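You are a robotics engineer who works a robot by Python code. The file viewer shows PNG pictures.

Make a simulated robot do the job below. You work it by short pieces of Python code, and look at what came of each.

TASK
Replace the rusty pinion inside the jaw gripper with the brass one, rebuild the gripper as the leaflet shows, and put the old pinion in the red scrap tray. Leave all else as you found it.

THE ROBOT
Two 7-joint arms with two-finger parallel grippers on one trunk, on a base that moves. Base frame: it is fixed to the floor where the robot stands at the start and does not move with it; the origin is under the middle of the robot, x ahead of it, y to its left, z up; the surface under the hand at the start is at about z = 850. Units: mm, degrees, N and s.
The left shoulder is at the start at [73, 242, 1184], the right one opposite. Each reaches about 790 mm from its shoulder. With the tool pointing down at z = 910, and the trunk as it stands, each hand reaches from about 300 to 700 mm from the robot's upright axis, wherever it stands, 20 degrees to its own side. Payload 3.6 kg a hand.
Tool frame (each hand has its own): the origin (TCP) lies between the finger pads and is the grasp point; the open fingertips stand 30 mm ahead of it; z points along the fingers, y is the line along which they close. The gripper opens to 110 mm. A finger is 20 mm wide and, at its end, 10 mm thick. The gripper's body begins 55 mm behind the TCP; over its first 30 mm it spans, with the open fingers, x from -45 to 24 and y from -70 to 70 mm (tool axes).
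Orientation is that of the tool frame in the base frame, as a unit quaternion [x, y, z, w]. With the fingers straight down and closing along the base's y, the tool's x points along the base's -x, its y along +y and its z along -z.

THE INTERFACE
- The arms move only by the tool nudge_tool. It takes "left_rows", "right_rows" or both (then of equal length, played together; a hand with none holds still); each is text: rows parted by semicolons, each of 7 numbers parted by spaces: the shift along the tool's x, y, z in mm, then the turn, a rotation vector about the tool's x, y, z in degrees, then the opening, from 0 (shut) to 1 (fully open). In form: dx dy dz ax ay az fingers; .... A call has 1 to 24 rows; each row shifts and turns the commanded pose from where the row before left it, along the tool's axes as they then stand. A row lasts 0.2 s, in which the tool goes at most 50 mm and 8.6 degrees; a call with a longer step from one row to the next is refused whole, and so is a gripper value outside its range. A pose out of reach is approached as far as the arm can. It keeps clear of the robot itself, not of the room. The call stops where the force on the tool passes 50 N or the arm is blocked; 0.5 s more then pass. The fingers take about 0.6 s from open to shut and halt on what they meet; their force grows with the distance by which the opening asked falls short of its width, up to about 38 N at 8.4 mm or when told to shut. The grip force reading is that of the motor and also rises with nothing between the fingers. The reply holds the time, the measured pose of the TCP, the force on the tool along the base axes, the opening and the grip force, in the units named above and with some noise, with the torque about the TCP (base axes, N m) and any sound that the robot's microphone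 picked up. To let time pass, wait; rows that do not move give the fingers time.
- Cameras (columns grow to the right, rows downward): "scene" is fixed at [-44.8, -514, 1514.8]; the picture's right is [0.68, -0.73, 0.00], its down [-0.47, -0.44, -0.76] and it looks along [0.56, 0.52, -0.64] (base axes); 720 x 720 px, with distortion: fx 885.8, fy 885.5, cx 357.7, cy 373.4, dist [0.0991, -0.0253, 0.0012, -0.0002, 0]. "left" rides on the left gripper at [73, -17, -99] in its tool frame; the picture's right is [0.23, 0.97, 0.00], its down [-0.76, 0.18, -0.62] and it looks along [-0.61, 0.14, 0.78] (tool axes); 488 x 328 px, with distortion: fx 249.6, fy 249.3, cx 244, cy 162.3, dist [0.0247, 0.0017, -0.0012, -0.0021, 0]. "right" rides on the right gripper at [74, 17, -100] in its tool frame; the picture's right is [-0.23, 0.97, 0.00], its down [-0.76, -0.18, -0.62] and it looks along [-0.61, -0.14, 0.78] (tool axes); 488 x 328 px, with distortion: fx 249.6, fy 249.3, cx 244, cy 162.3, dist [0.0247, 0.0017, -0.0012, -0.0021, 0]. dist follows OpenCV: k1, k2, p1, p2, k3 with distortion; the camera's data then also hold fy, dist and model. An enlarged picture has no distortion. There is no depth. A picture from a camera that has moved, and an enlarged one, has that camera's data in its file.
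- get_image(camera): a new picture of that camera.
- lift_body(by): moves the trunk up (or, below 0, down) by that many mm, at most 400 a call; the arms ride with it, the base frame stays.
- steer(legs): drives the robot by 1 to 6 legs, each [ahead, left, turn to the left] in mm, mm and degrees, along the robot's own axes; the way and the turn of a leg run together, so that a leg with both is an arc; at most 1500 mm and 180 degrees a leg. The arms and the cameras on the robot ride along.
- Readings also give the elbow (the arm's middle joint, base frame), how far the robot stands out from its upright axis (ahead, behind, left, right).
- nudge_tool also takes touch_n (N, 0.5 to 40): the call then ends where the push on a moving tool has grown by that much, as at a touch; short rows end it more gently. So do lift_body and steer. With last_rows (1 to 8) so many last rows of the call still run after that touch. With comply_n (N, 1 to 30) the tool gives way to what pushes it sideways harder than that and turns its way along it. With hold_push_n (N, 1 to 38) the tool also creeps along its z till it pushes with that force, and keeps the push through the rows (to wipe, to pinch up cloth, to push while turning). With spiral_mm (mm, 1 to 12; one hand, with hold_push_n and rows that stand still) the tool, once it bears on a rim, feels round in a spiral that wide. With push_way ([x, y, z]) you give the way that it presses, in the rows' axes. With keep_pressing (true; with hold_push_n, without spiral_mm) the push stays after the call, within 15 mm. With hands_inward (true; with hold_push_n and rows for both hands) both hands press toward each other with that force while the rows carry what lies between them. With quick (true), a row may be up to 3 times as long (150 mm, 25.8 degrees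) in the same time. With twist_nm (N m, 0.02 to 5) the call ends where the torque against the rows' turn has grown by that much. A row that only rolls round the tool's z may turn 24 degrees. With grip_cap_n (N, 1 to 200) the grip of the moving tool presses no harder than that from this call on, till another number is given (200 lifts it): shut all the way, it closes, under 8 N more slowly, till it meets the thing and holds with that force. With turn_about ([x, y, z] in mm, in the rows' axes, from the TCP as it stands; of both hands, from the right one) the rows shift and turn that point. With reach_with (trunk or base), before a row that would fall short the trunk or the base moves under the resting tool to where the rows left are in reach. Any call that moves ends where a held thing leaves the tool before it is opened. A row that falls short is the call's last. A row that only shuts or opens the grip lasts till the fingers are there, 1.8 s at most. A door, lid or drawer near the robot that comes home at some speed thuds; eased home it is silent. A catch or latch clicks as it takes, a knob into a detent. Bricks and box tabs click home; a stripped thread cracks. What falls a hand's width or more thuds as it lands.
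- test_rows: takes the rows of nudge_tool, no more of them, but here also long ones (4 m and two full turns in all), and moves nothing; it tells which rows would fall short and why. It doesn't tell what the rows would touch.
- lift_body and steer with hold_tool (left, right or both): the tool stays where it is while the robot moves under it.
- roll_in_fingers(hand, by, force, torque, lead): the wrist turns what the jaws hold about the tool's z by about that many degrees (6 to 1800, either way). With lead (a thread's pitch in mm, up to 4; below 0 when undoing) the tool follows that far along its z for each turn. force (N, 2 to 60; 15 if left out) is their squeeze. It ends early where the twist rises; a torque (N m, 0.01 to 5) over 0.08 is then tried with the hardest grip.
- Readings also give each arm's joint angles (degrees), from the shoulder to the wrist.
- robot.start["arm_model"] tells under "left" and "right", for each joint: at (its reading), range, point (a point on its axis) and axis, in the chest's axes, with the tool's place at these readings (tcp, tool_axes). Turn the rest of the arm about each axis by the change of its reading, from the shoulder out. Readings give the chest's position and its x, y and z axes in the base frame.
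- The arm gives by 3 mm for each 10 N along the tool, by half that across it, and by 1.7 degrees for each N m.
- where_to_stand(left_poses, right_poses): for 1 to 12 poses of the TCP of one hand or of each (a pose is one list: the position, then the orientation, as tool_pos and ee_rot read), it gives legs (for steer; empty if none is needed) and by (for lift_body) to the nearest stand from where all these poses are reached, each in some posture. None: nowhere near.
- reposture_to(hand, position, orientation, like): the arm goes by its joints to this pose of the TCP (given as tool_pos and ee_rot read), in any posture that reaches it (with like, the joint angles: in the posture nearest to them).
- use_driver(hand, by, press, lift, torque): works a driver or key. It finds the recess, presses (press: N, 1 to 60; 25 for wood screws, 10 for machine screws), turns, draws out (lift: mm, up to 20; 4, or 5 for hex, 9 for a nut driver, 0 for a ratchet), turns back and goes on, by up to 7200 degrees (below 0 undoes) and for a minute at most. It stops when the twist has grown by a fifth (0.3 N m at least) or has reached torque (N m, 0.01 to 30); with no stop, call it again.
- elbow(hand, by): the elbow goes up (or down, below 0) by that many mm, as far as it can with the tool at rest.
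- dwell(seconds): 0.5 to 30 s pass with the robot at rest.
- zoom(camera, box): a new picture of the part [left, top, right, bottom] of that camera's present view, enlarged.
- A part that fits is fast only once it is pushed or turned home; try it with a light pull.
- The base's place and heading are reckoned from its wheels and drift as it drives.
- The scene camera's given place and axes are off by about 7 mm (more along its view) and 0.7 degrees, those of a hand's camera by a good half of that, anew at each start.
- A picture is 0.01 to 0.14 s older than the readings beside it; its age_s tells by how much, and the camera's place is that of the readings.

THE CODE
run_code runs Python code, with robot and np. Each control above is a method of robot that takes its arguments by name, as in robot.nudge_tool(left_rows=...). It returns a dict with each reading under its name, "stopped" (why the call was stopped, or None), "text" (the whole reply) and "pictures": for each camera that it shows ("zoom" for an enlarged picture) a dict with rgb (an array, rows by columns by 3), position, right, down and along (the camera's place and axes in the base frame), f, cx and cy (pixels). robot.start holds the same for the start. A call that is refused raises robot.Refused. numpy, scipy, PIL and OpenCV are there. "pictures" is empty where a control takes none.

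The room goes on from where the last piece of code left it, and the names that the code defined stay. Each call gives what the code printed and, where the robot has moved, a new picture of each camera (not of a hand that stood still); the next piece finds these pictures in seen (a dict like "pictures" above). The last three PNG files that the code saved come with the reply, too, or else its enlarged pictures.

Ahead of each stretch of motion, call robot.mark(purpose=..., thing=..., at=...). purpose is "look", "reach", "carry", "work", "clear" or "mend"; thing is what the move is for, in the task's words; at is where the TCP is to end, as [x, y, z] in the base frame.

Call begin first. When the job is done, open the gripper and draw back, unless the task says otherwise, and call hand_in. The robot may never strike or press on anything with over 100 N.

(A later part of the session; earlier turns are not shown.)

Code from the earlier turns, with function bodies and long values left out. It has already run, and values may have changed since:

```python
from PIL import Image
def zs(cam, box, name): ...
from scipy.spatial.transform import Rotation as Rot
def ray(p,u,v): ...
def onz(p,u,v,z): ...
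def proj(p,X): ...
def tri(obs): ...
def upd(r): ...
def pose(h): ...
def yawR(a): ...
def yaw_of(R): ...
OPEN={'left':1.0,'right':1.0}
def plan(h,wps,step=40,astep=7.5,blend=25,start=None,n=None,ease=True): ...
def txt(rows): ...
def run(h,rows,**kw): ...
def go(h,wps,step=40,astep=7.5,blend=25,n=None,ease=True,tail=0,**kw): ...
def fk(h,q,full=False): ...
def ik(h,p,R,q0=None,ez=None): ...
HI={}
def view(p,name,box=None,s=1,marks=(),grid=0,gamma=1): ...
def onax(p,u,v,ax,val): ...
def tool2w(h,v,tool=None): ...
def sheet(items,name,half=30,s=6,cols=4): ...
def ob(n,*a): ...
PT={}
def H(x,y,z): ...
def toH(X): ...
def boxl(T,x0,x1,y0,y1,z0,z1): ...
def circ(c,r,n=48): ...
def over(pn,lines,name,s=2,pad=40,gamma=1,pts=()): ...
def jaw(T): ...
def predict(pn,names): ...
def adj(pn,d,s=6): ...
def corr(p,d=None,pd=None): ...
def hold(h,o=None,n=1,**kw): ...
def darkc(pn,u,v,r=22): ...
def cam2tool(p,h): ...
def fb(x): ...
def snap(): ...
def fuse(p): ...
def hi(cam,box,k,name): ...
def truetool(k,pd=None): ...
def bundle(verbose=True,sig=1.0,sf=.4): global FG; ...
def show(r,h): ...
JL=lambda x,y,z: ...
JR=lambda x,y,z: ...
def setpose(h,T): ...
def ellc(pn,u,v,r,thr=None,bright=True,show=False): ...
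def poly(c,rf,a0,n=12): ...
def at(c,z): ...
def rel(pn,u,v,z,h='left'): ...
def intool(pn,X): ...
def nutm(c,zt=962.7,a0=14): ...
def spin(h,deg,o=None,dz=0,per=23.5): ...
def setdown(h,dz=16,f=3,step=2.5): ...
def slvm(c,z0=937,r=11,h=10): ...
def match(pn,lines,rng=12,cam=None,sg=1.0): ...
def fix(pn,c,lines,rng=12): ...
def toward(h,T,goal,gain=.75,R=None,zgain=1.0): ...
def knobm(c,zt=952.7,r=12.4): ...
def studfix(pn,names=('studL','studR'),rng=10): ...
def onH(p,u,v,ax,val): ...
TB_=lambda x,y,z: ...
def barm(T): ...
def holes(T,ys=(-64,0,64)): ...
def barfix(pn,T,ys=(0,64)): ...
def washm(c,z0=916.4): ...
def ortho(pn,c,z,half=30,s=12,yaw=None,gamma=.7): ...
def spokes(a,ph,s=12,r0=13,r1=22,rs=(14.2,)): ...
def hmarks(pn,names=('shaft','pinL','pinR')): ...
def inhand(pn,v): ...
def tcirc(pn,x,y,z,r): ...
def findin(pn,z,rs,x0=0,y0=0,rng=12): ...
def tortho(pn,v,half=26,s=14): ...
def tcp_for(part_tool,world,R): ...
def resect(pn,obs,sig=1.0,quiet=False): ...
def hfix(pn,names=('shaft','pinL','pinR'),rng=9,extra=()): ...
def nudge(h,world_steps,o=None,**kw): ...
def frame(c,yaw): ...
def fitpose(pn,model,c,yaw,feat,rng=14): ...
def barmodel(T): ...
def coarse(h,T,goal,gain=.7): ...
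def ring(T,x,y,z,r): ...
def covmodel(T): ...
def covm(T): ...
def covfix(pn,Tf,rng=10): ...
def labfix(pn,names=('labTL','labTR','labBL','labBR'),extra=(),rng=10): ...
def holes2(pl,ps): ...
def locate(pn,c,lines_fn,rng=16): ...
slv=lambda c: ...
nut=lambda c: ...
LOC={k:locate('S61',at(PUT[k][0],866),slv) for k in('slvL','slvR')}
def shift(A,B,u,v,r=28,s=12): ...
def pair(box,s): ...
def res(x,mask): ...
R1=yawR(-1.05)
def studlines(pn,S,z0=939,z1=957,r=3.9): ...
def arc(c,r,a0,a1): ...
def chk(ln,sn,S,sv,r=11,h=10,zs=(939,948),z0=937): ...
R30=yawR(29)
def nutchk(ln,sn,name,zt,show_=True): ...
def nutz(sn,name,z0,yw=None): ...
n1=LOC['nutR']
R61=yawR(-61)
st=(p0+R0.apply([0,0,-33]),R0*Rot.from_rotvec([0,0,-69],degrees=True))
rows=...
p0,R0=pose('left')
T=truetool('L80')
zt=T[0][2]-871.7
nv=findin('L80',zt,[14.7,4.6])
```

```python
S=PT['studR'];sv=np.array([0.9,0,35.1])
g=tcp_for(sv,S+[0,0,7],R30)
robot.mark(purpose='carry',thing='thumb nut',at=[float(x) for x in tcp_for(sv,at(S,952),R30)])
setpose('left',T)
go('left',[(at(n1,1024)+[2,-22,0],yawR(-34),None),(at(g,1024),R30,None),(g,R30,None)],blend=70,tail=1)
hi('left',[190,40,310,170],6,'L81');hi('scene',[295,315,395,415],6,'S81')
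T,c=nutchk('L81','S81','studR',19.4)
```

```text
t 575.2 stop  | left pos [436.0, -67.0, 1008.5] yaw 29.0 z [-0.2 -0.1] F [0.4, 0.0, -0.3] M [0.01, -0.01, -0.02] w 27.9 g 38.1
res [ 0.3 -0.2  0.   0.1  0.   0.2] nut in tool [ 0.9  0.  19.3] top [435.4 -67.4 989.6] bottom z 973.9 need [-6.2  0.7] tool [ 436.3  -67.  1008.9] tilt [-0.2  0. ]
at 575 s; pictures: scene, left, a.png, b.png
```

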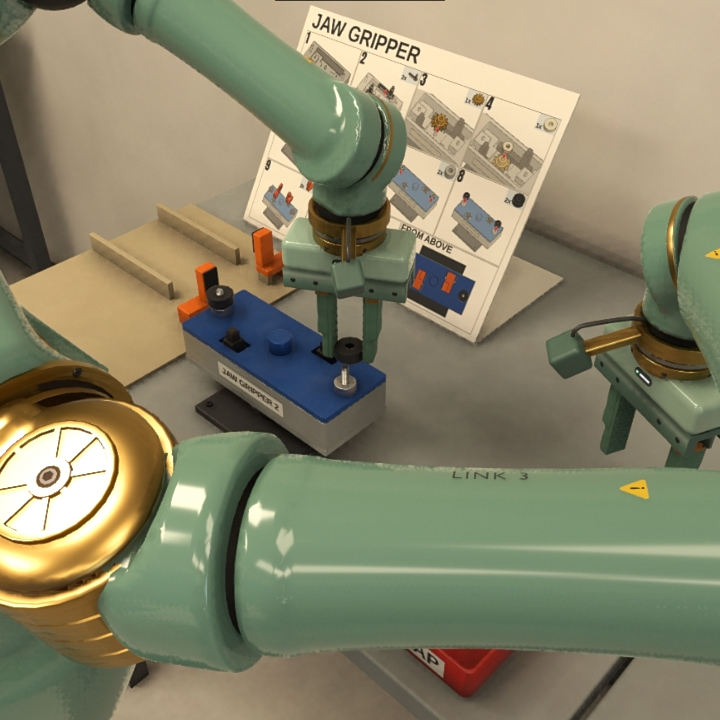

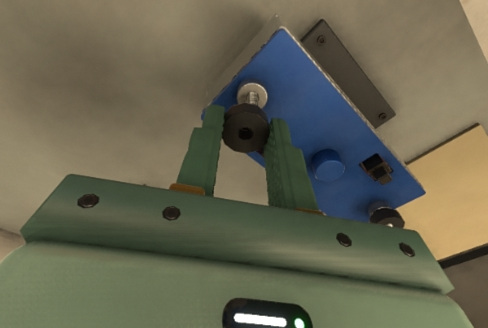

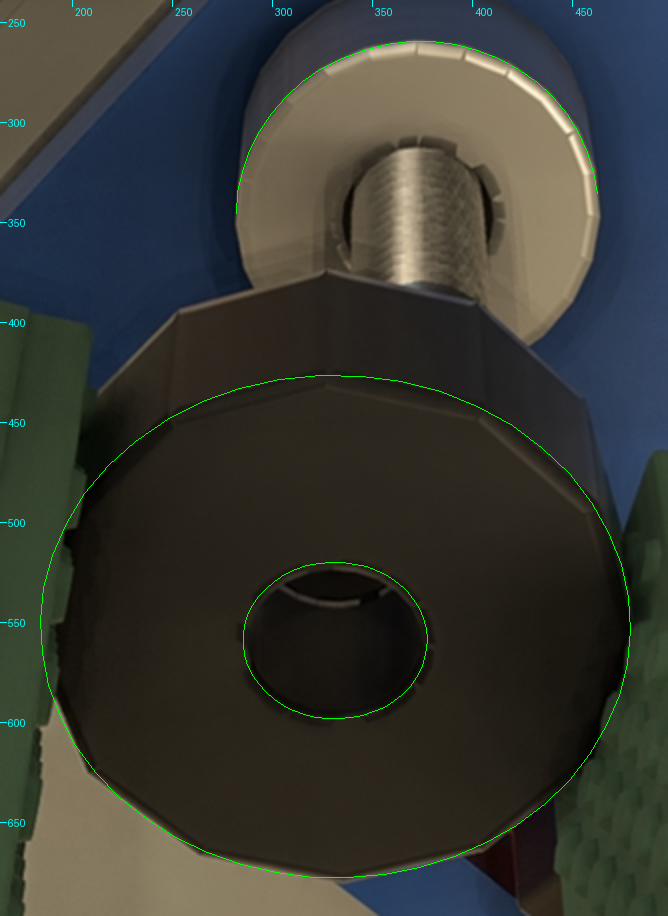

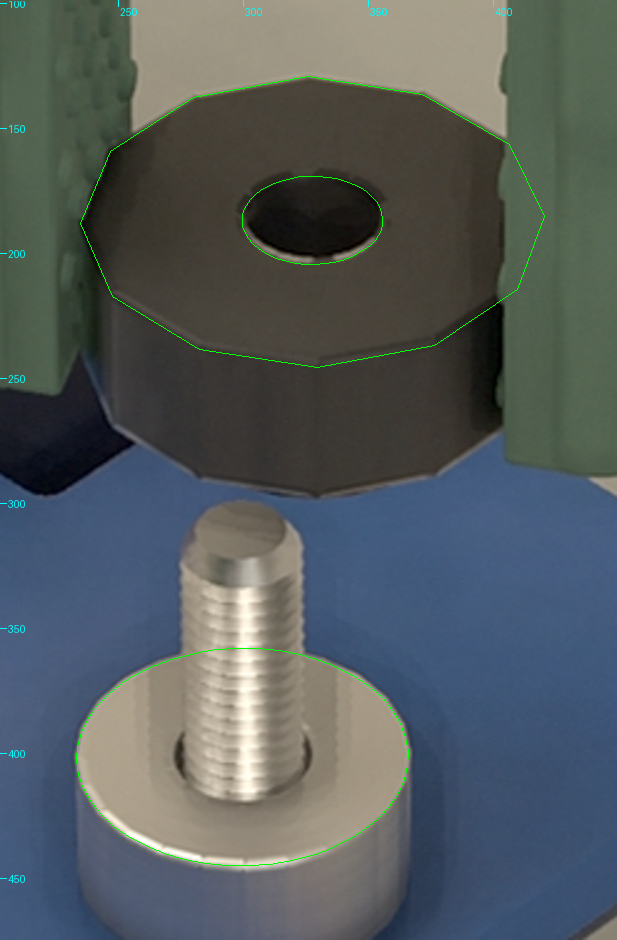

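```python
r=nudge('left',[((-5.6,.6,-3.5),2),((0,0,0),1)])
hi('left',[190,40,310,170],6,'L82');hi('scene',[295,315,395,415],6,'S82')
T,c=nutchk('L82','S82','studR',19.3)
```

```text
t 575.9 stop  | left pos [429.6, -66.4, 1005.6] yaw 29.0 z [-0.2  0.1] F [-0.2, 0.0, -0.3] M [-0.01, 0.01, -0.03] w 27.9 g 38.3
res [ 0.3  0.2  0.1 -0.1  0.1 -0.2] nut in tool [ 0.8  0.  19.4] top [428.6 -65.7 986.2] bottom z 970.5 need [ 0.7 -1. ] tool [ 429.4  -65.4 1005.6] tilt [-0.2  0.3]
at 576 s; pictures: scene, left, a.png, b.png
```

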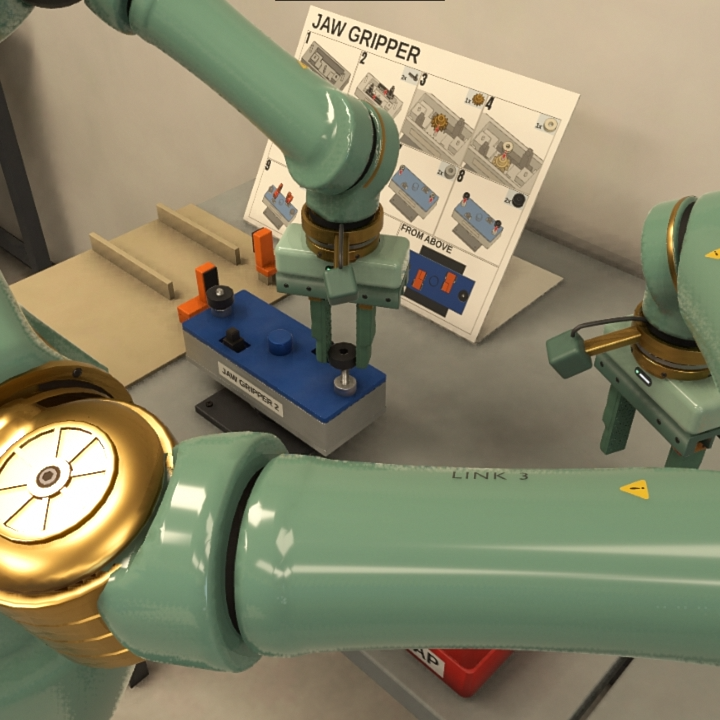

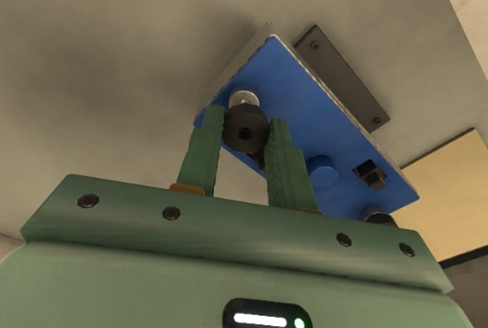

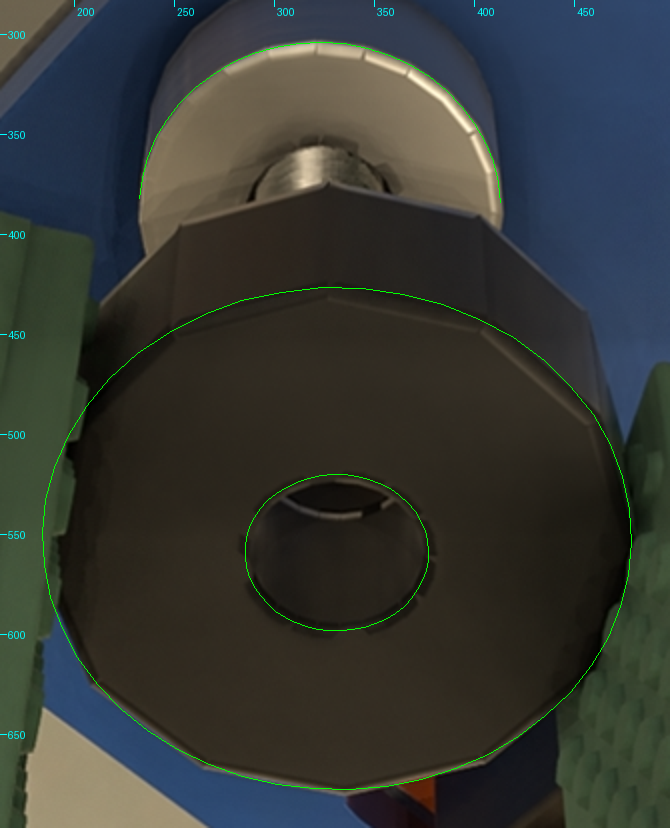

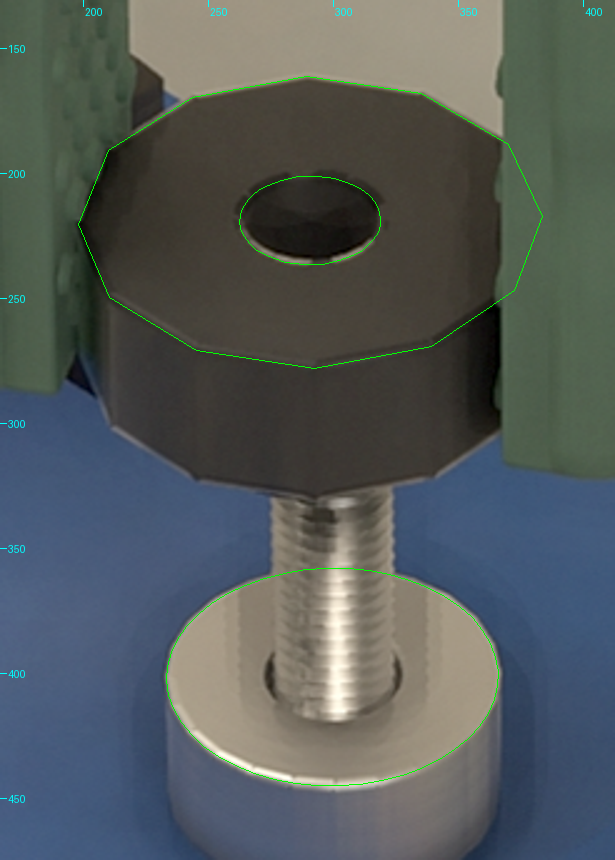

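```python
r=nudge('left',[((.5,-.8,-1.5),1),((0,0,-20),8)],touch_n=5)
hi('left',[190,40,310,170],6,'L83');hi('scene',[295,315,395,415],6,'S83')
nutz('S83','studR',pose('left')[0][2]-19.3)
```

```text
t 577.3 stop stopped in row 4 (left hand): the force on the tool changed by as much as w | left pos [427.1, -66.9, 1001.7] yaw 29.1 z [ 0.4 -0.1] F [0.5, -0.1, 0.8] M [0.04, -0.03, -0.01] w 27.9 g 37.5
nut top z 981.84 side px [ 6.5 -0.1]
at 577 s; pictures: scene, left, b.png
```

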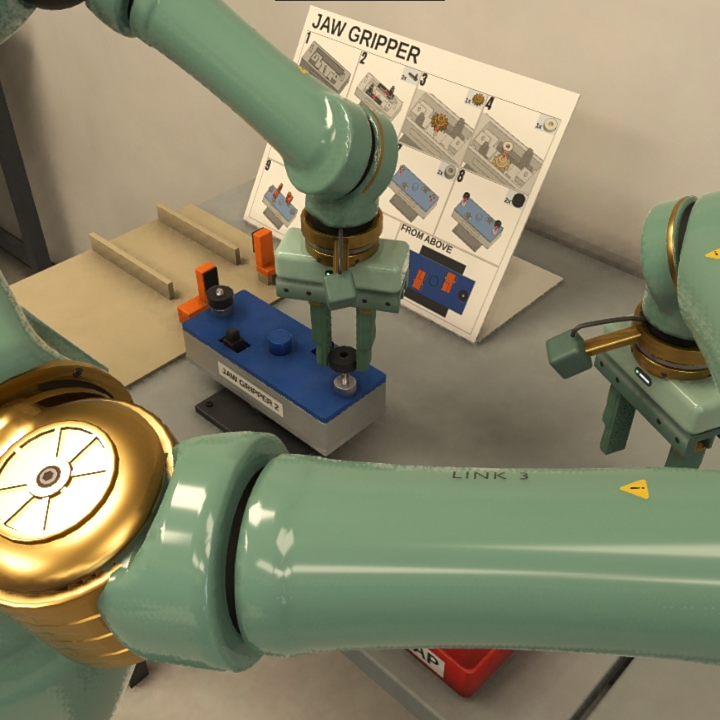

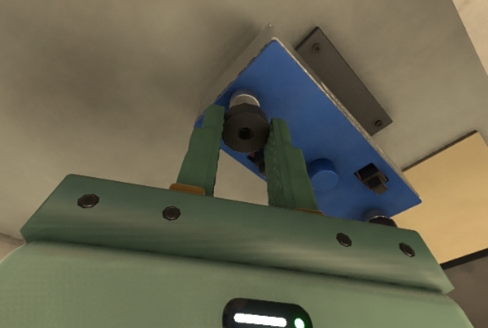

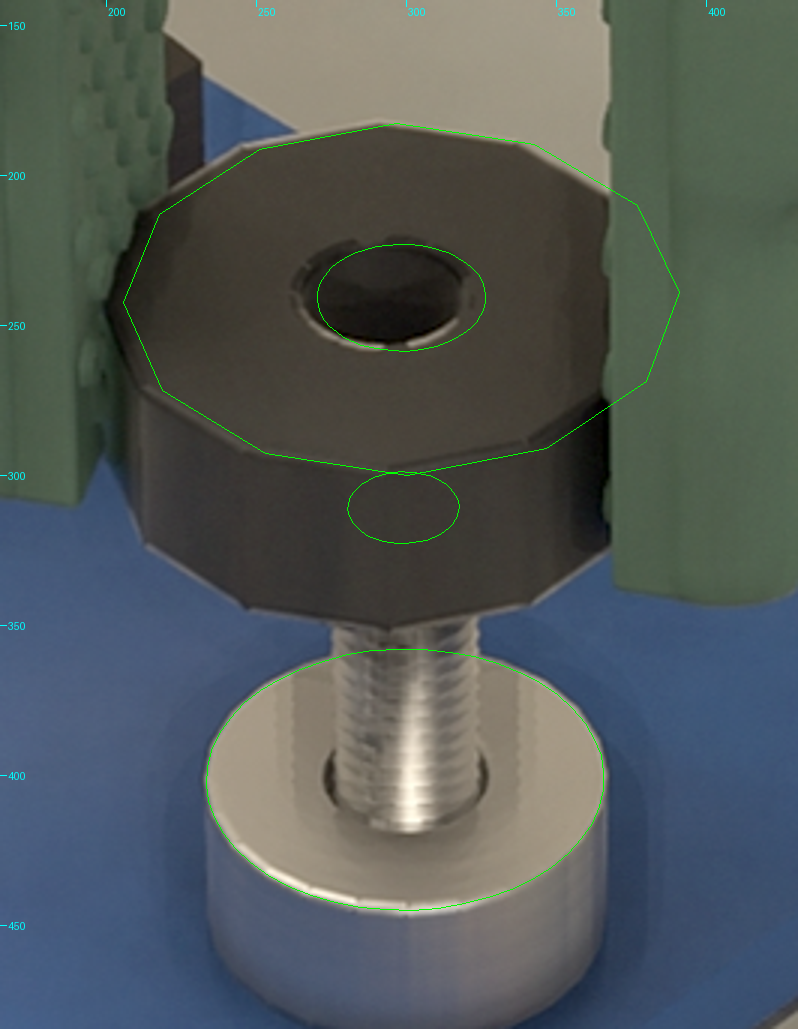

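```python
T,c=nutchk('L83','S83','studR',19.3)
```

```text
res [-0.   0.7  0.1 -0.1  0.1 -0.3] nut in tool [ 0.8  0.  19.4] top [427.7 -66.8 982.9] bottom z 967.2 need [1.5 0.1] tool [ 428.3  -66.5 1002.3] tilt [ 0.5 -0. ]
at 577 s; pictures: a.png, b.png
```

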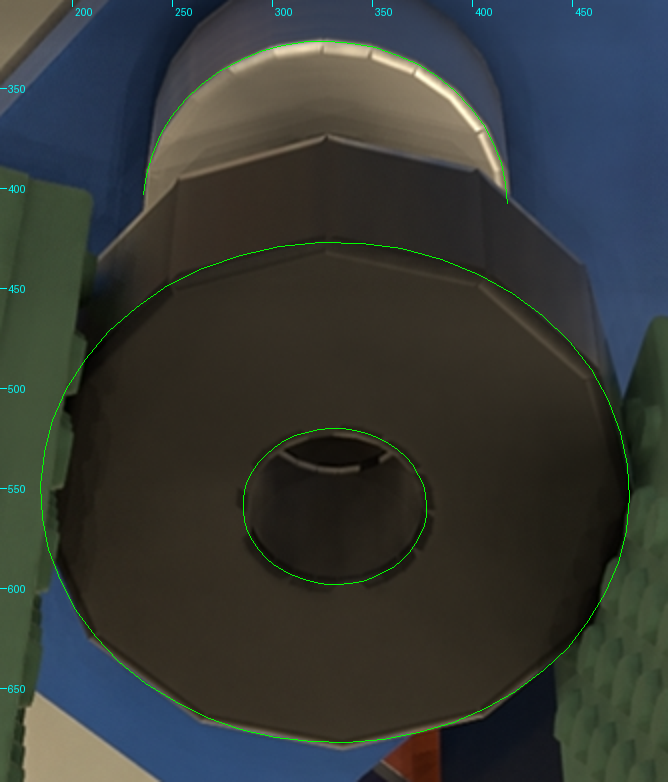

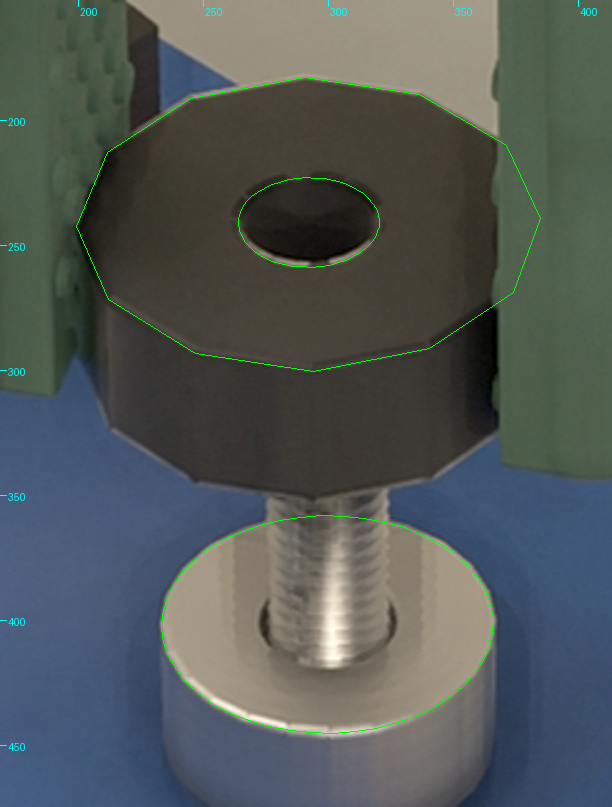

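```python
r=nudge('left',[((1.4,.1,.3),1),((0,0,0),1),((0,0,-17.5),7)],touch_n=5)
hi('left',[190,40,310,170],6,'L84');hi('scene',[295,315,395,415],6,'S84')
nutz('S84','studR',pose('left')[0][2]-19.3)
```

```text
t 579.7 stop stopped in row 9 (left hand): the force on the tool changed by as much as w | left pos [428.9, -66.4, 987.1] yaw 29.1 z [ 0.5 -0.5] F [0.2, -3.4, -1.0] M [-0.04, -0.01, 0.05] w 26.7 g 38.0
nut top z 967.9 side px [-0.5  0. ]
at 580 s; pictures: scene, left, b.png
```

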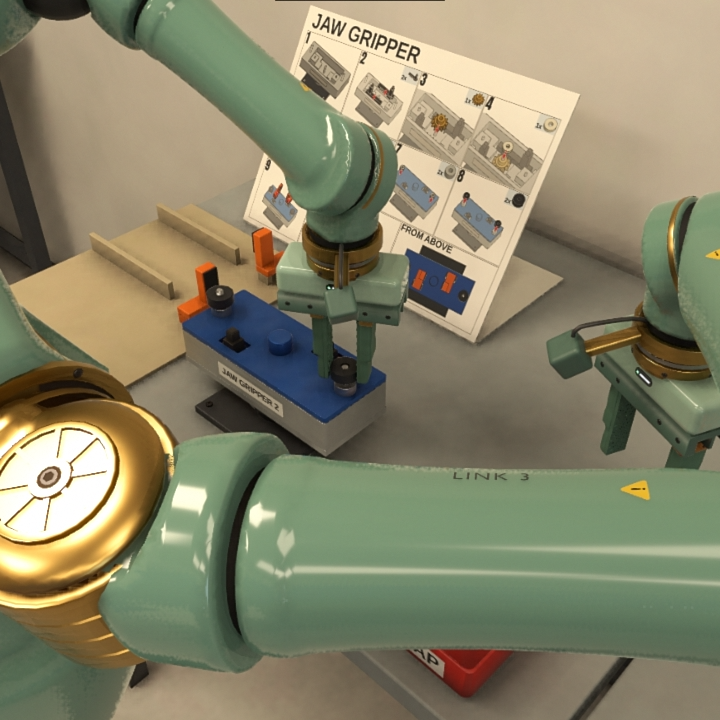

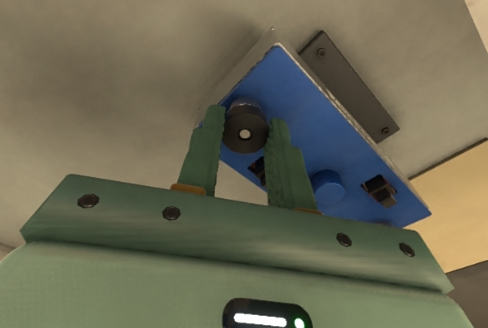

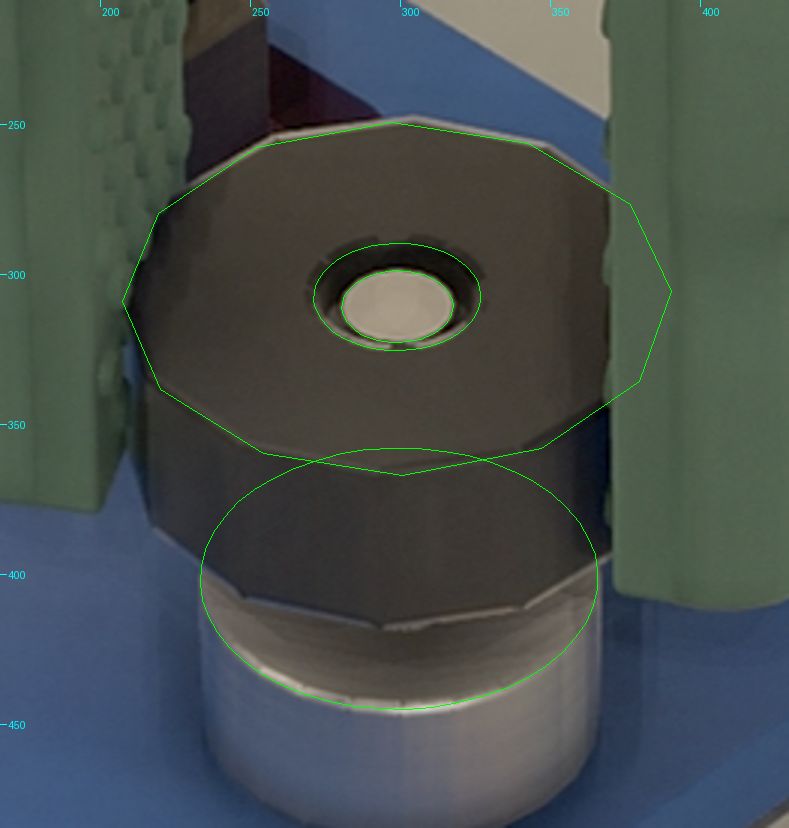

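```python
robot.mark(purpose='work',thing='thumb nut',at=[float(S[0]),float(S[1]),982.0])
r=upd(robot.roll_in_fingers(hand='left',by=1800,force=20,torque=0.6,lead=1.25));show(r,'left');OPEN['left']=r['left_gripper_width']/110
hi('left',[190,40,310,170],6,'L85');hi('scene',[295,315,395,415],6,'S85')
view('L85','a.png',s=1.0,grid=50,marks=[[proj(corr('L85'),X) for X in l] for l in [circ(S,3),circ(at(S,962.8),14.7)]])
view('S85','b.png',s=1.5,grid=50,marks=[[proj(corr('S85'),X) for X in l] for l in [circ(S,3),circ(at(S,962.8),14.7)]])
```

```text
t 647.8 stop  | left pos [428.1, -68.5, 983.7] yaw 78.3 z [-0.4  0.5] F [-0.6, -0.1, 0.3] M [0.02, 0.0, 0.02] w 42.2 g 0.0
    fingers rolled: 1390.0 | strokes: 8
at 648 s; pictures: scene, left, a.png, b.png
```

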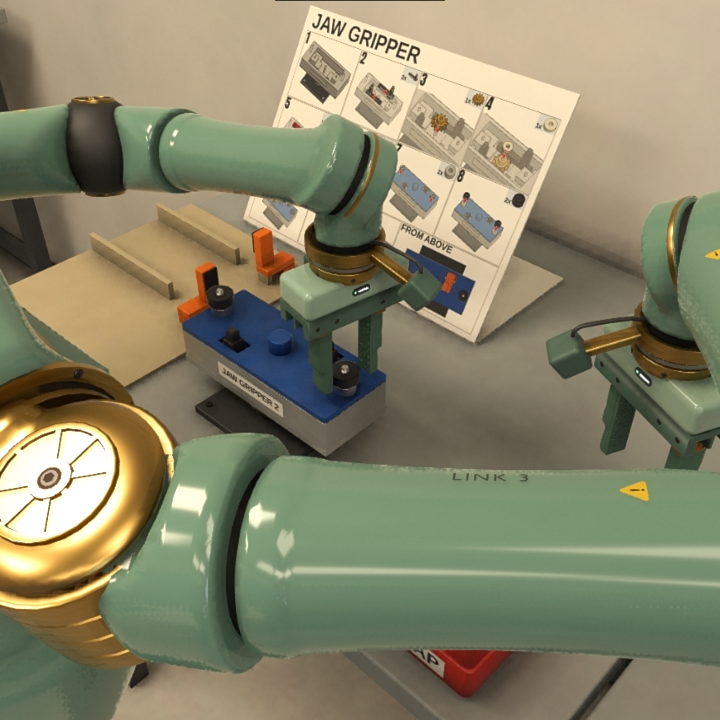

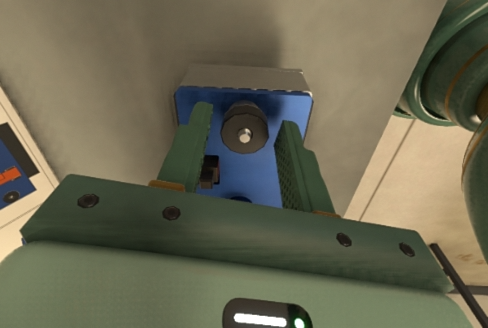

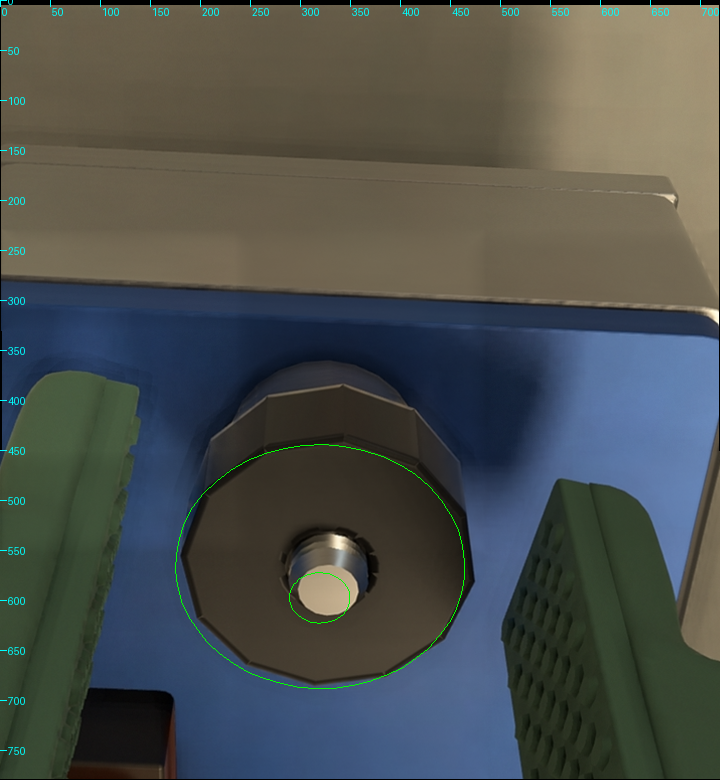

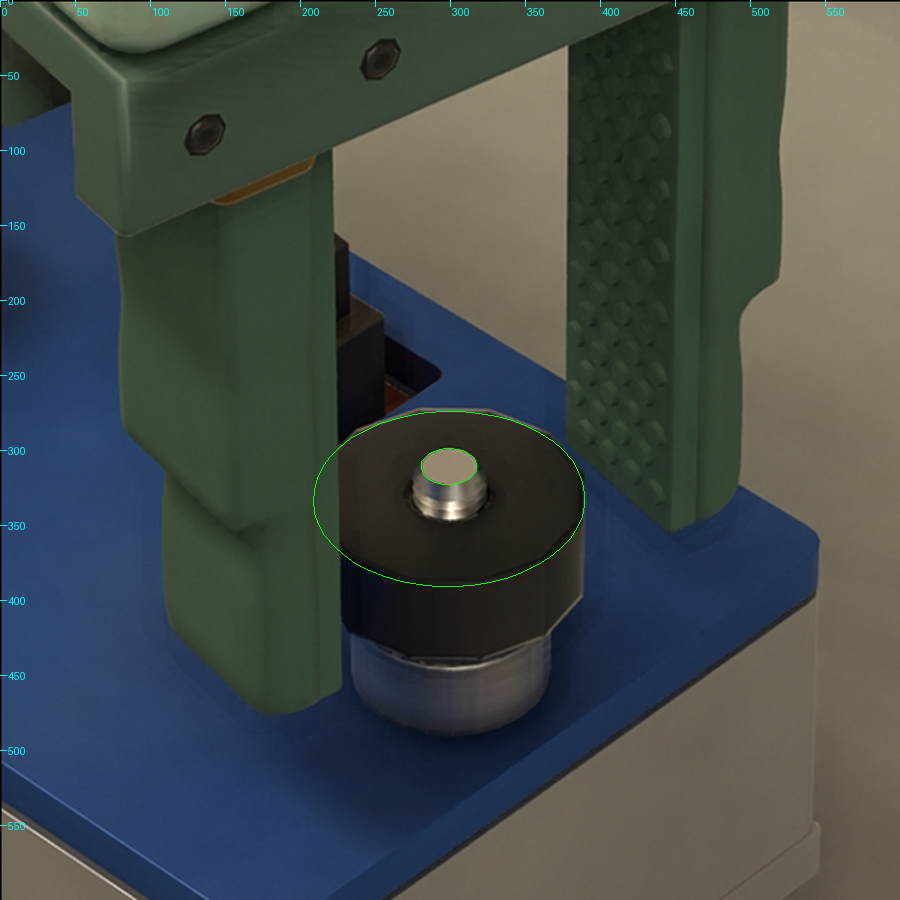

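```python
r=upd(robot.roll_in_fingers(hand='left',by=540,force=20,torque=0.6,lead=1.25));show(r,'left');OPEN['left']=r['left_gripper_width']/110
print(r['left_joint angles'])
hi('left',[190,40,310,170],6,'L86');hi('scene',[200,270,400,430],6,'S86')
Image.fromarray(np.hstack([np.array(view(k,None,box=[750,520,990,780],s=3.3,gamma=.6)) for k in('S12','S86')])).save('b.png')
```

```text
t 691.8 stop the twist at the wrist rose to the torque asked for | left pos [429.4, -67.0, 985.5] yaw -140.5 z [-2.4 -0.4] F [-0.4, 0.5, -0.4] M [-0.01, 0.0, 0.0] w 42.5 g 0.1
    fingers rolled: 389.0 | strokes: 5 | stopped: the twist at the wrist rose to the torque asked for
[105.8, 0.5, -99.6, 87.5, 128.6, -96.9, -25.5]
at 692 s; pictures: scene, left, b.png
```

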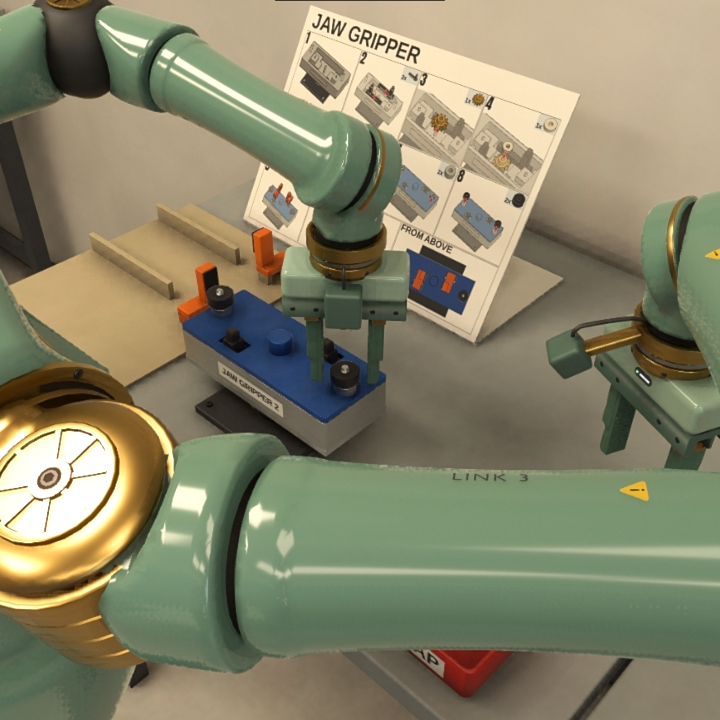

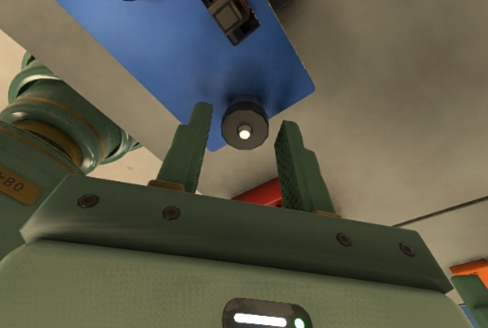

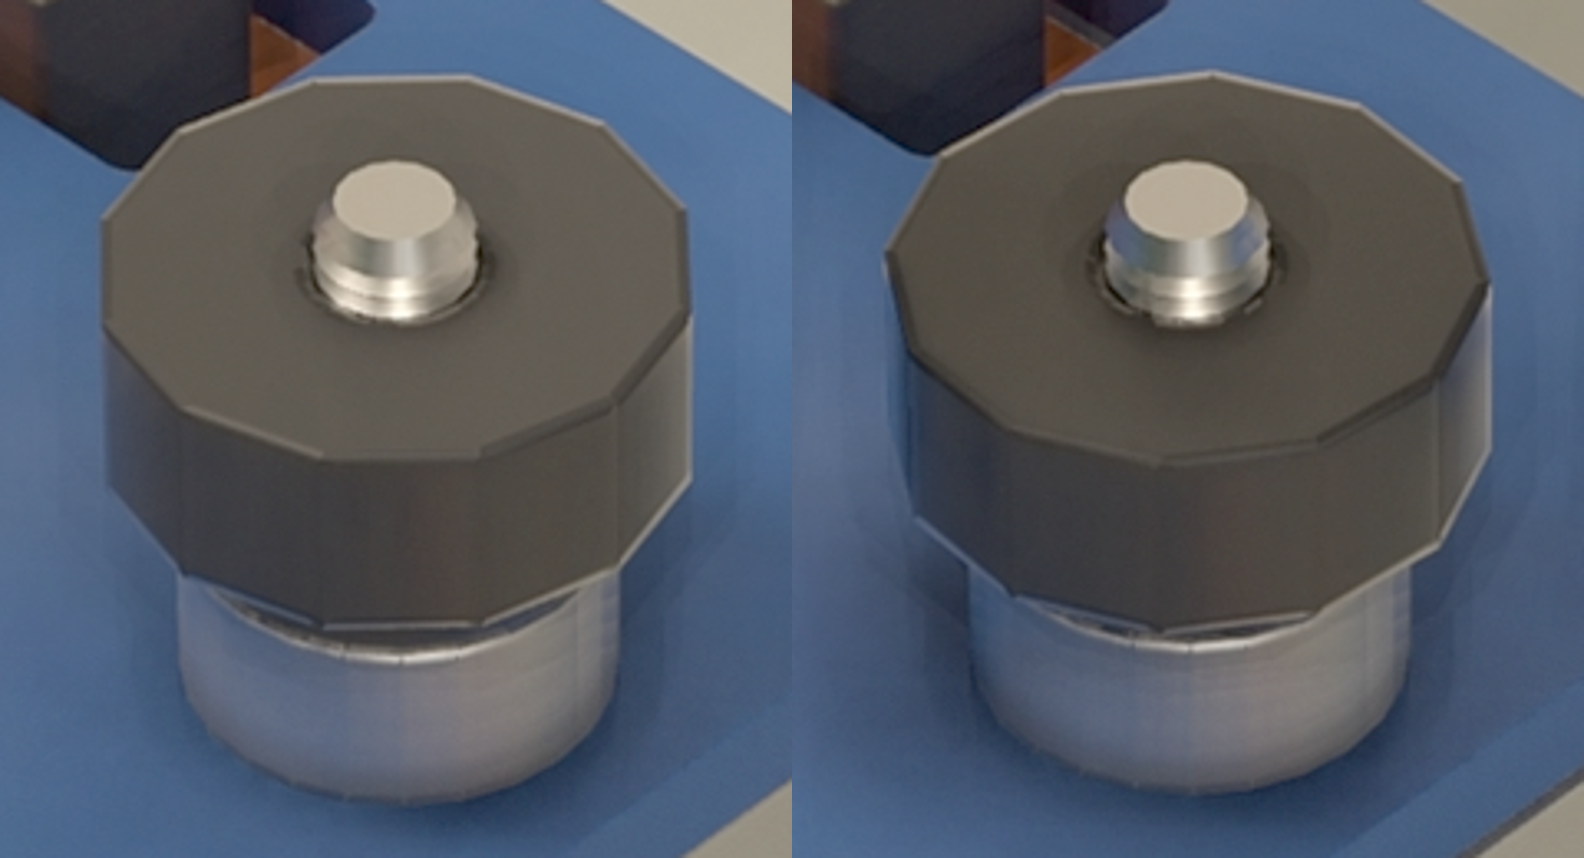

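```python
for n in ('JL','JR'):
    v=globals()[n];print(n,v if not callable(v) else [v(0,0,0),v(10,0,0)])
print({k:np.round(v,1).tolist() for k,v in PT.items()});print(LOC)
for k in ('L2','L3','L4','L5','L6','L7','L8','L9','L10','L11'): print(k,HI[k]['rgb'].shape,truetool(k)[0],round(yaw_of(truetool(k)[1]),2))
hi('scene',[165,215,305,335],6,'S87');view('S87','a.png',s=1.7,grid=50,gamma=.8)
view('L10','b.png',s=1,grid=50);view('L9','c.png',s=1,grid=50)
```

```text
JL [array([404.9,  69. , 943.5]), array([414.9,  68.8, 943.5])]
JR [array([456.7, -15. , 943.5]), array([446.7, -14.8, 943.5])]
{'studR': [429.2, -66.7, 967.2], 'bolt': [374.0, 86.2, 863.1], 'labTL': [386.6, 78.0, 920.1], 'labTR': [384.8, -22.0, 920.1], 'labBL': [386.6, 78.0, 902.1], 'labBR': [384.7, -22.0, 902.0], 'peg1': [614.8, 219.0, 866.5], 'peg2': [525.0, 220.7, 866.3], 'blk2': [492.6, 221.1, 868.4], 'matFR': [643.5, 178.5, 855.7], 'rail2end': [475.5, 276.7, 881.1], 'rail1end': [585.8, 275.0, 881.1], 'bolt2': [371.9, -29.7, 863.1], 'studL': [432.6, 121.1, 967.1], 'tenL0': [404.7, 70.6, 955.1], 'shaft': [430.9, 27.2, 930.1], 'pinL': [432.0, 91.2, 930.1], 'pinR': [429.7, -36.8, 930.0], 'brass': [603.3, -305.8, 870.7], 'knob': [431.9, 27.9, 953.0]}
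{'slvL': array([367.7, 221.2, 866. ]), 'slvR': array([365.1, 279.1, 866. ]), 'nutL': array([401. , 221.2, 871.7]), 'nutR': array([402. , 279.4, 871.7])}
L2 (800, 1952, 3) [404.4  67.9 976.5] -1.23
L3 (600, 1040, 3) [403.4  69.5 978.9] -1.12
L4 (760, 1040, 3) [ 403.3   70.3 1002.3] -1.21
L5 (760, 1280, 3) [460.9 223.3 904. ] -1.18
L6 (520, 880, 3) [460.5 223.  892.5] -1.18
L7 (760, 1440, 3) [ 458.7  -15.7 1003.4] -1.17
L8 (680, 1552, 3) [455.1 -16.6 977. ] -1.16
L9 (680, 1552, 3) [456.7 -15.2 978.1] -1.24
L10 (680, 1552, 3) [ 457.7  -15.  1002.3] -1.21
L11 (760, 1360, 3) [609.8 218.6 909.7] -0.86
at 692 s; pictures: a.png, b.png, c.png
```

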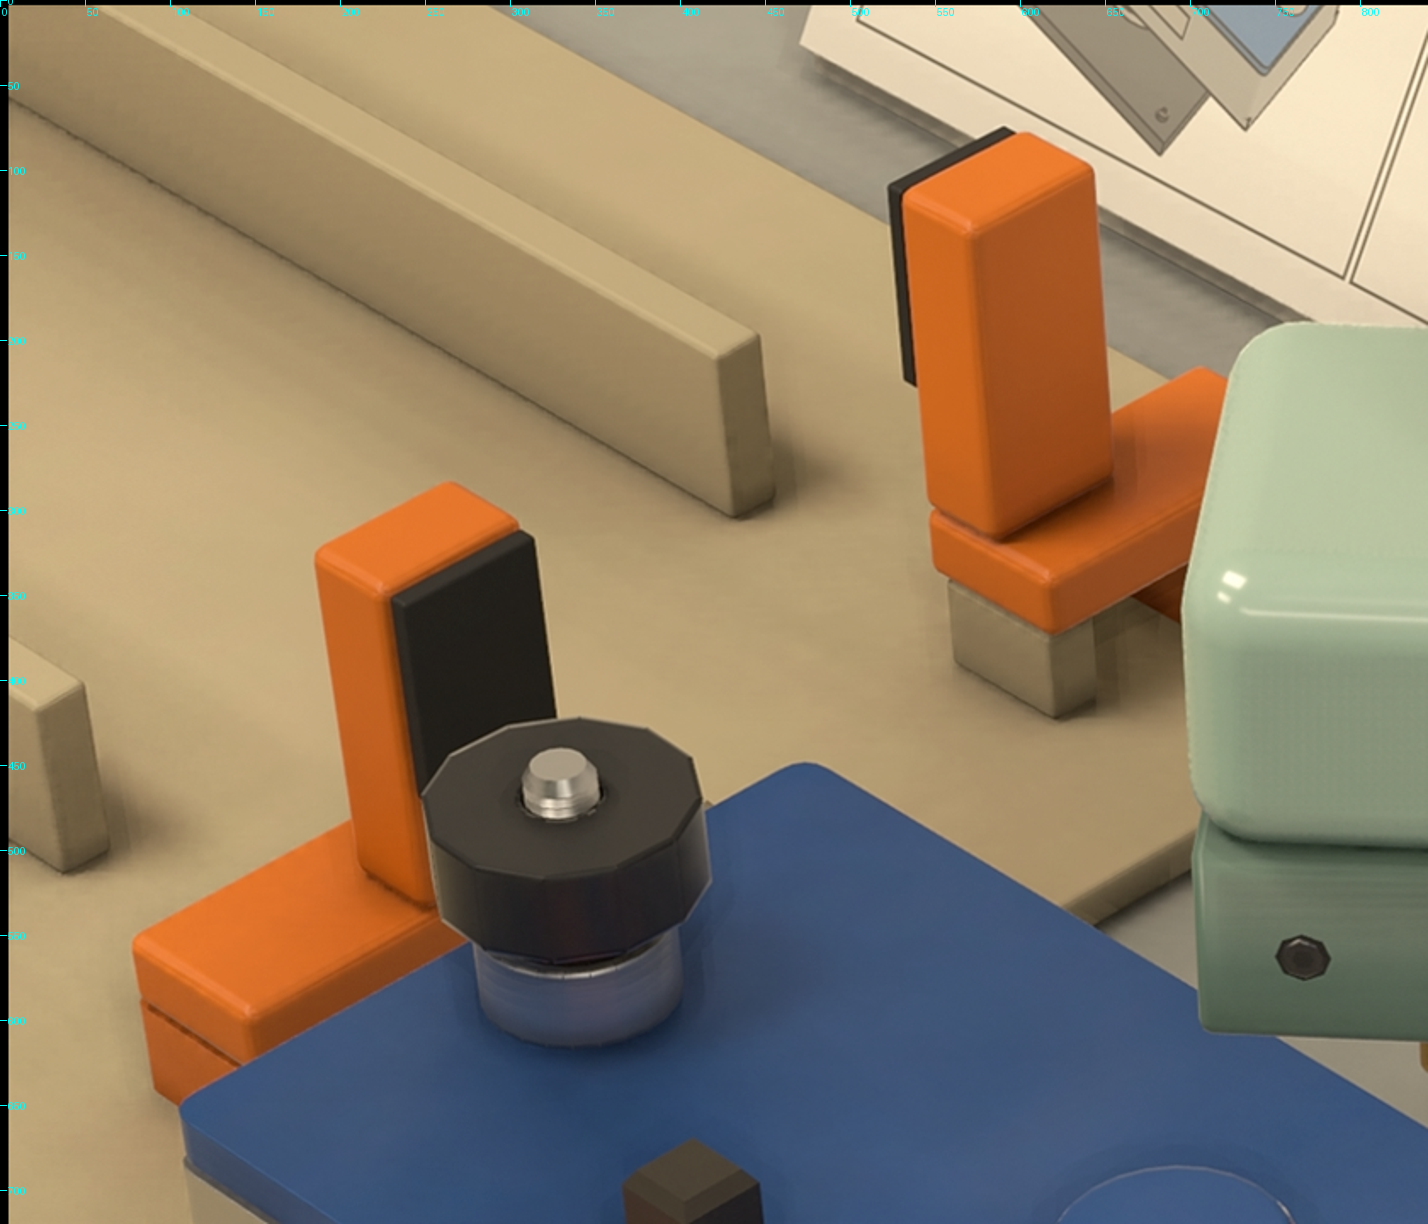

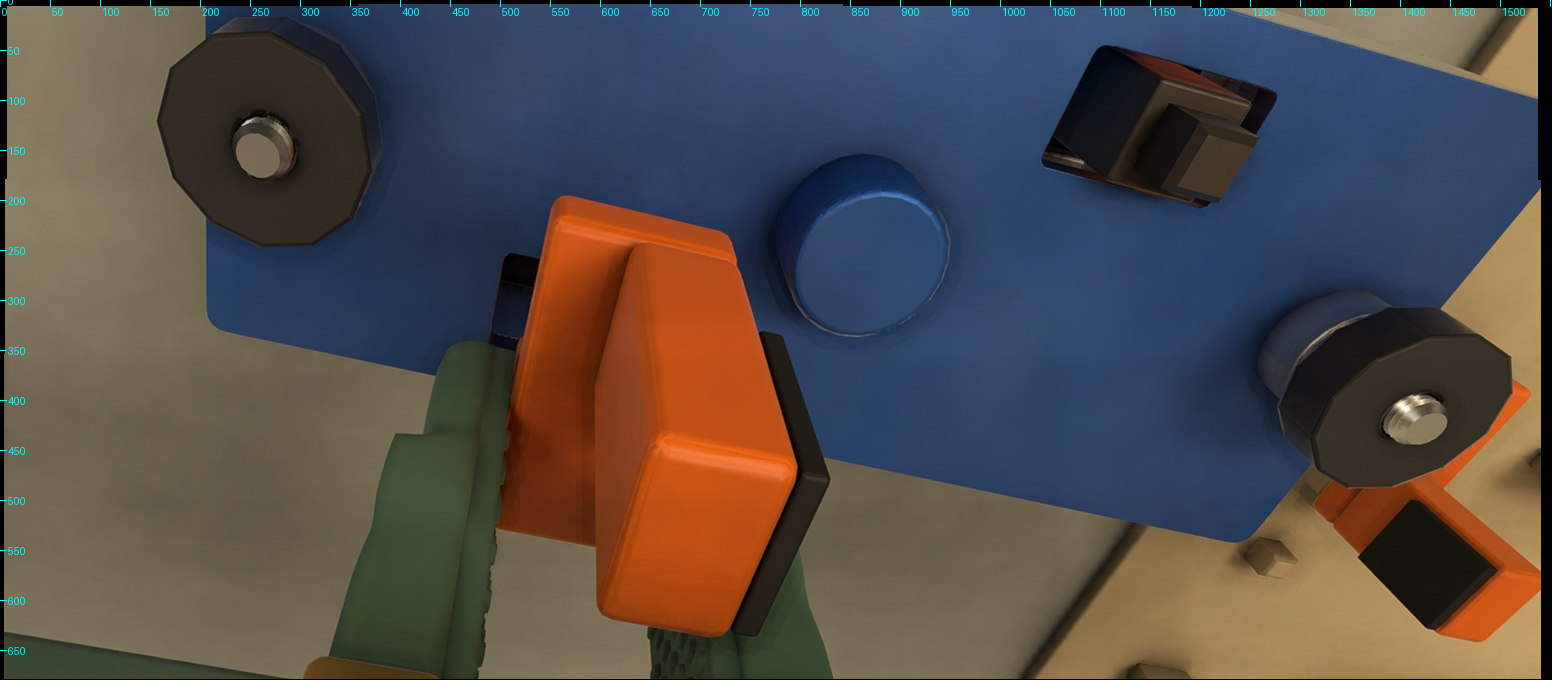

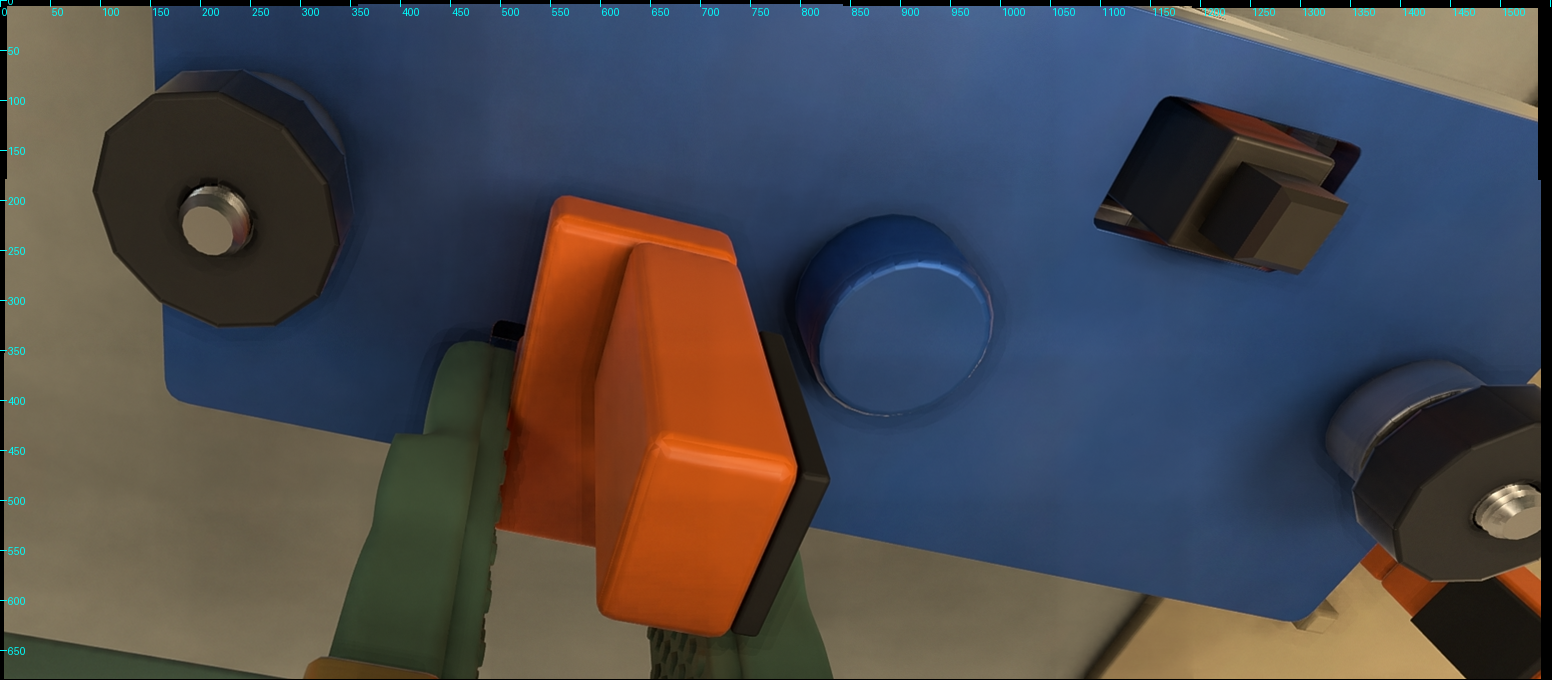

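```python
j1=at(PT['peg1'],891)
robot.mark(purpose='reach',thing='right jaw',at=[float(x) for x in j1])
p0,R0=pose('left')
go('left',[(at(p0,1016),yawR(-122),42),(np.array([470,0,1026]),yawR(-85),40),(at(j1,1005)+[-12,-22,0],yawR(-8),38),(at(j1,965),R1,None),(at(j1,925),R1,None)],blend=30,astep=8.2,tail=1)
hi('left',[170,30,350,220],5,'L88');hi('scene',[235,205,315,295],6,'S88')
JM=frame(at(j1,856.5),180-1.05)
view('L88','a.png',s=1.2,grid=50,marks=[[proj(corr('L88'),X) for X in l] for l in jaw(JM)])
view('S88','b.png',s=1.5,grid=50,marks=[[proj(corr('S88'),X) for X in l] for l in jaw(JM)])
```

```text
t 696.3 stop  | left pos [615.6, 221.5, 922.6] yaw -1.0 z [-0.4 -0.2] F [0.1, -0.2, 0.8] M [-0.02, 0.04, 0.02] w 38.2 g 0.1
at 696 s; pictures: scene, left, a.png, b.png
```

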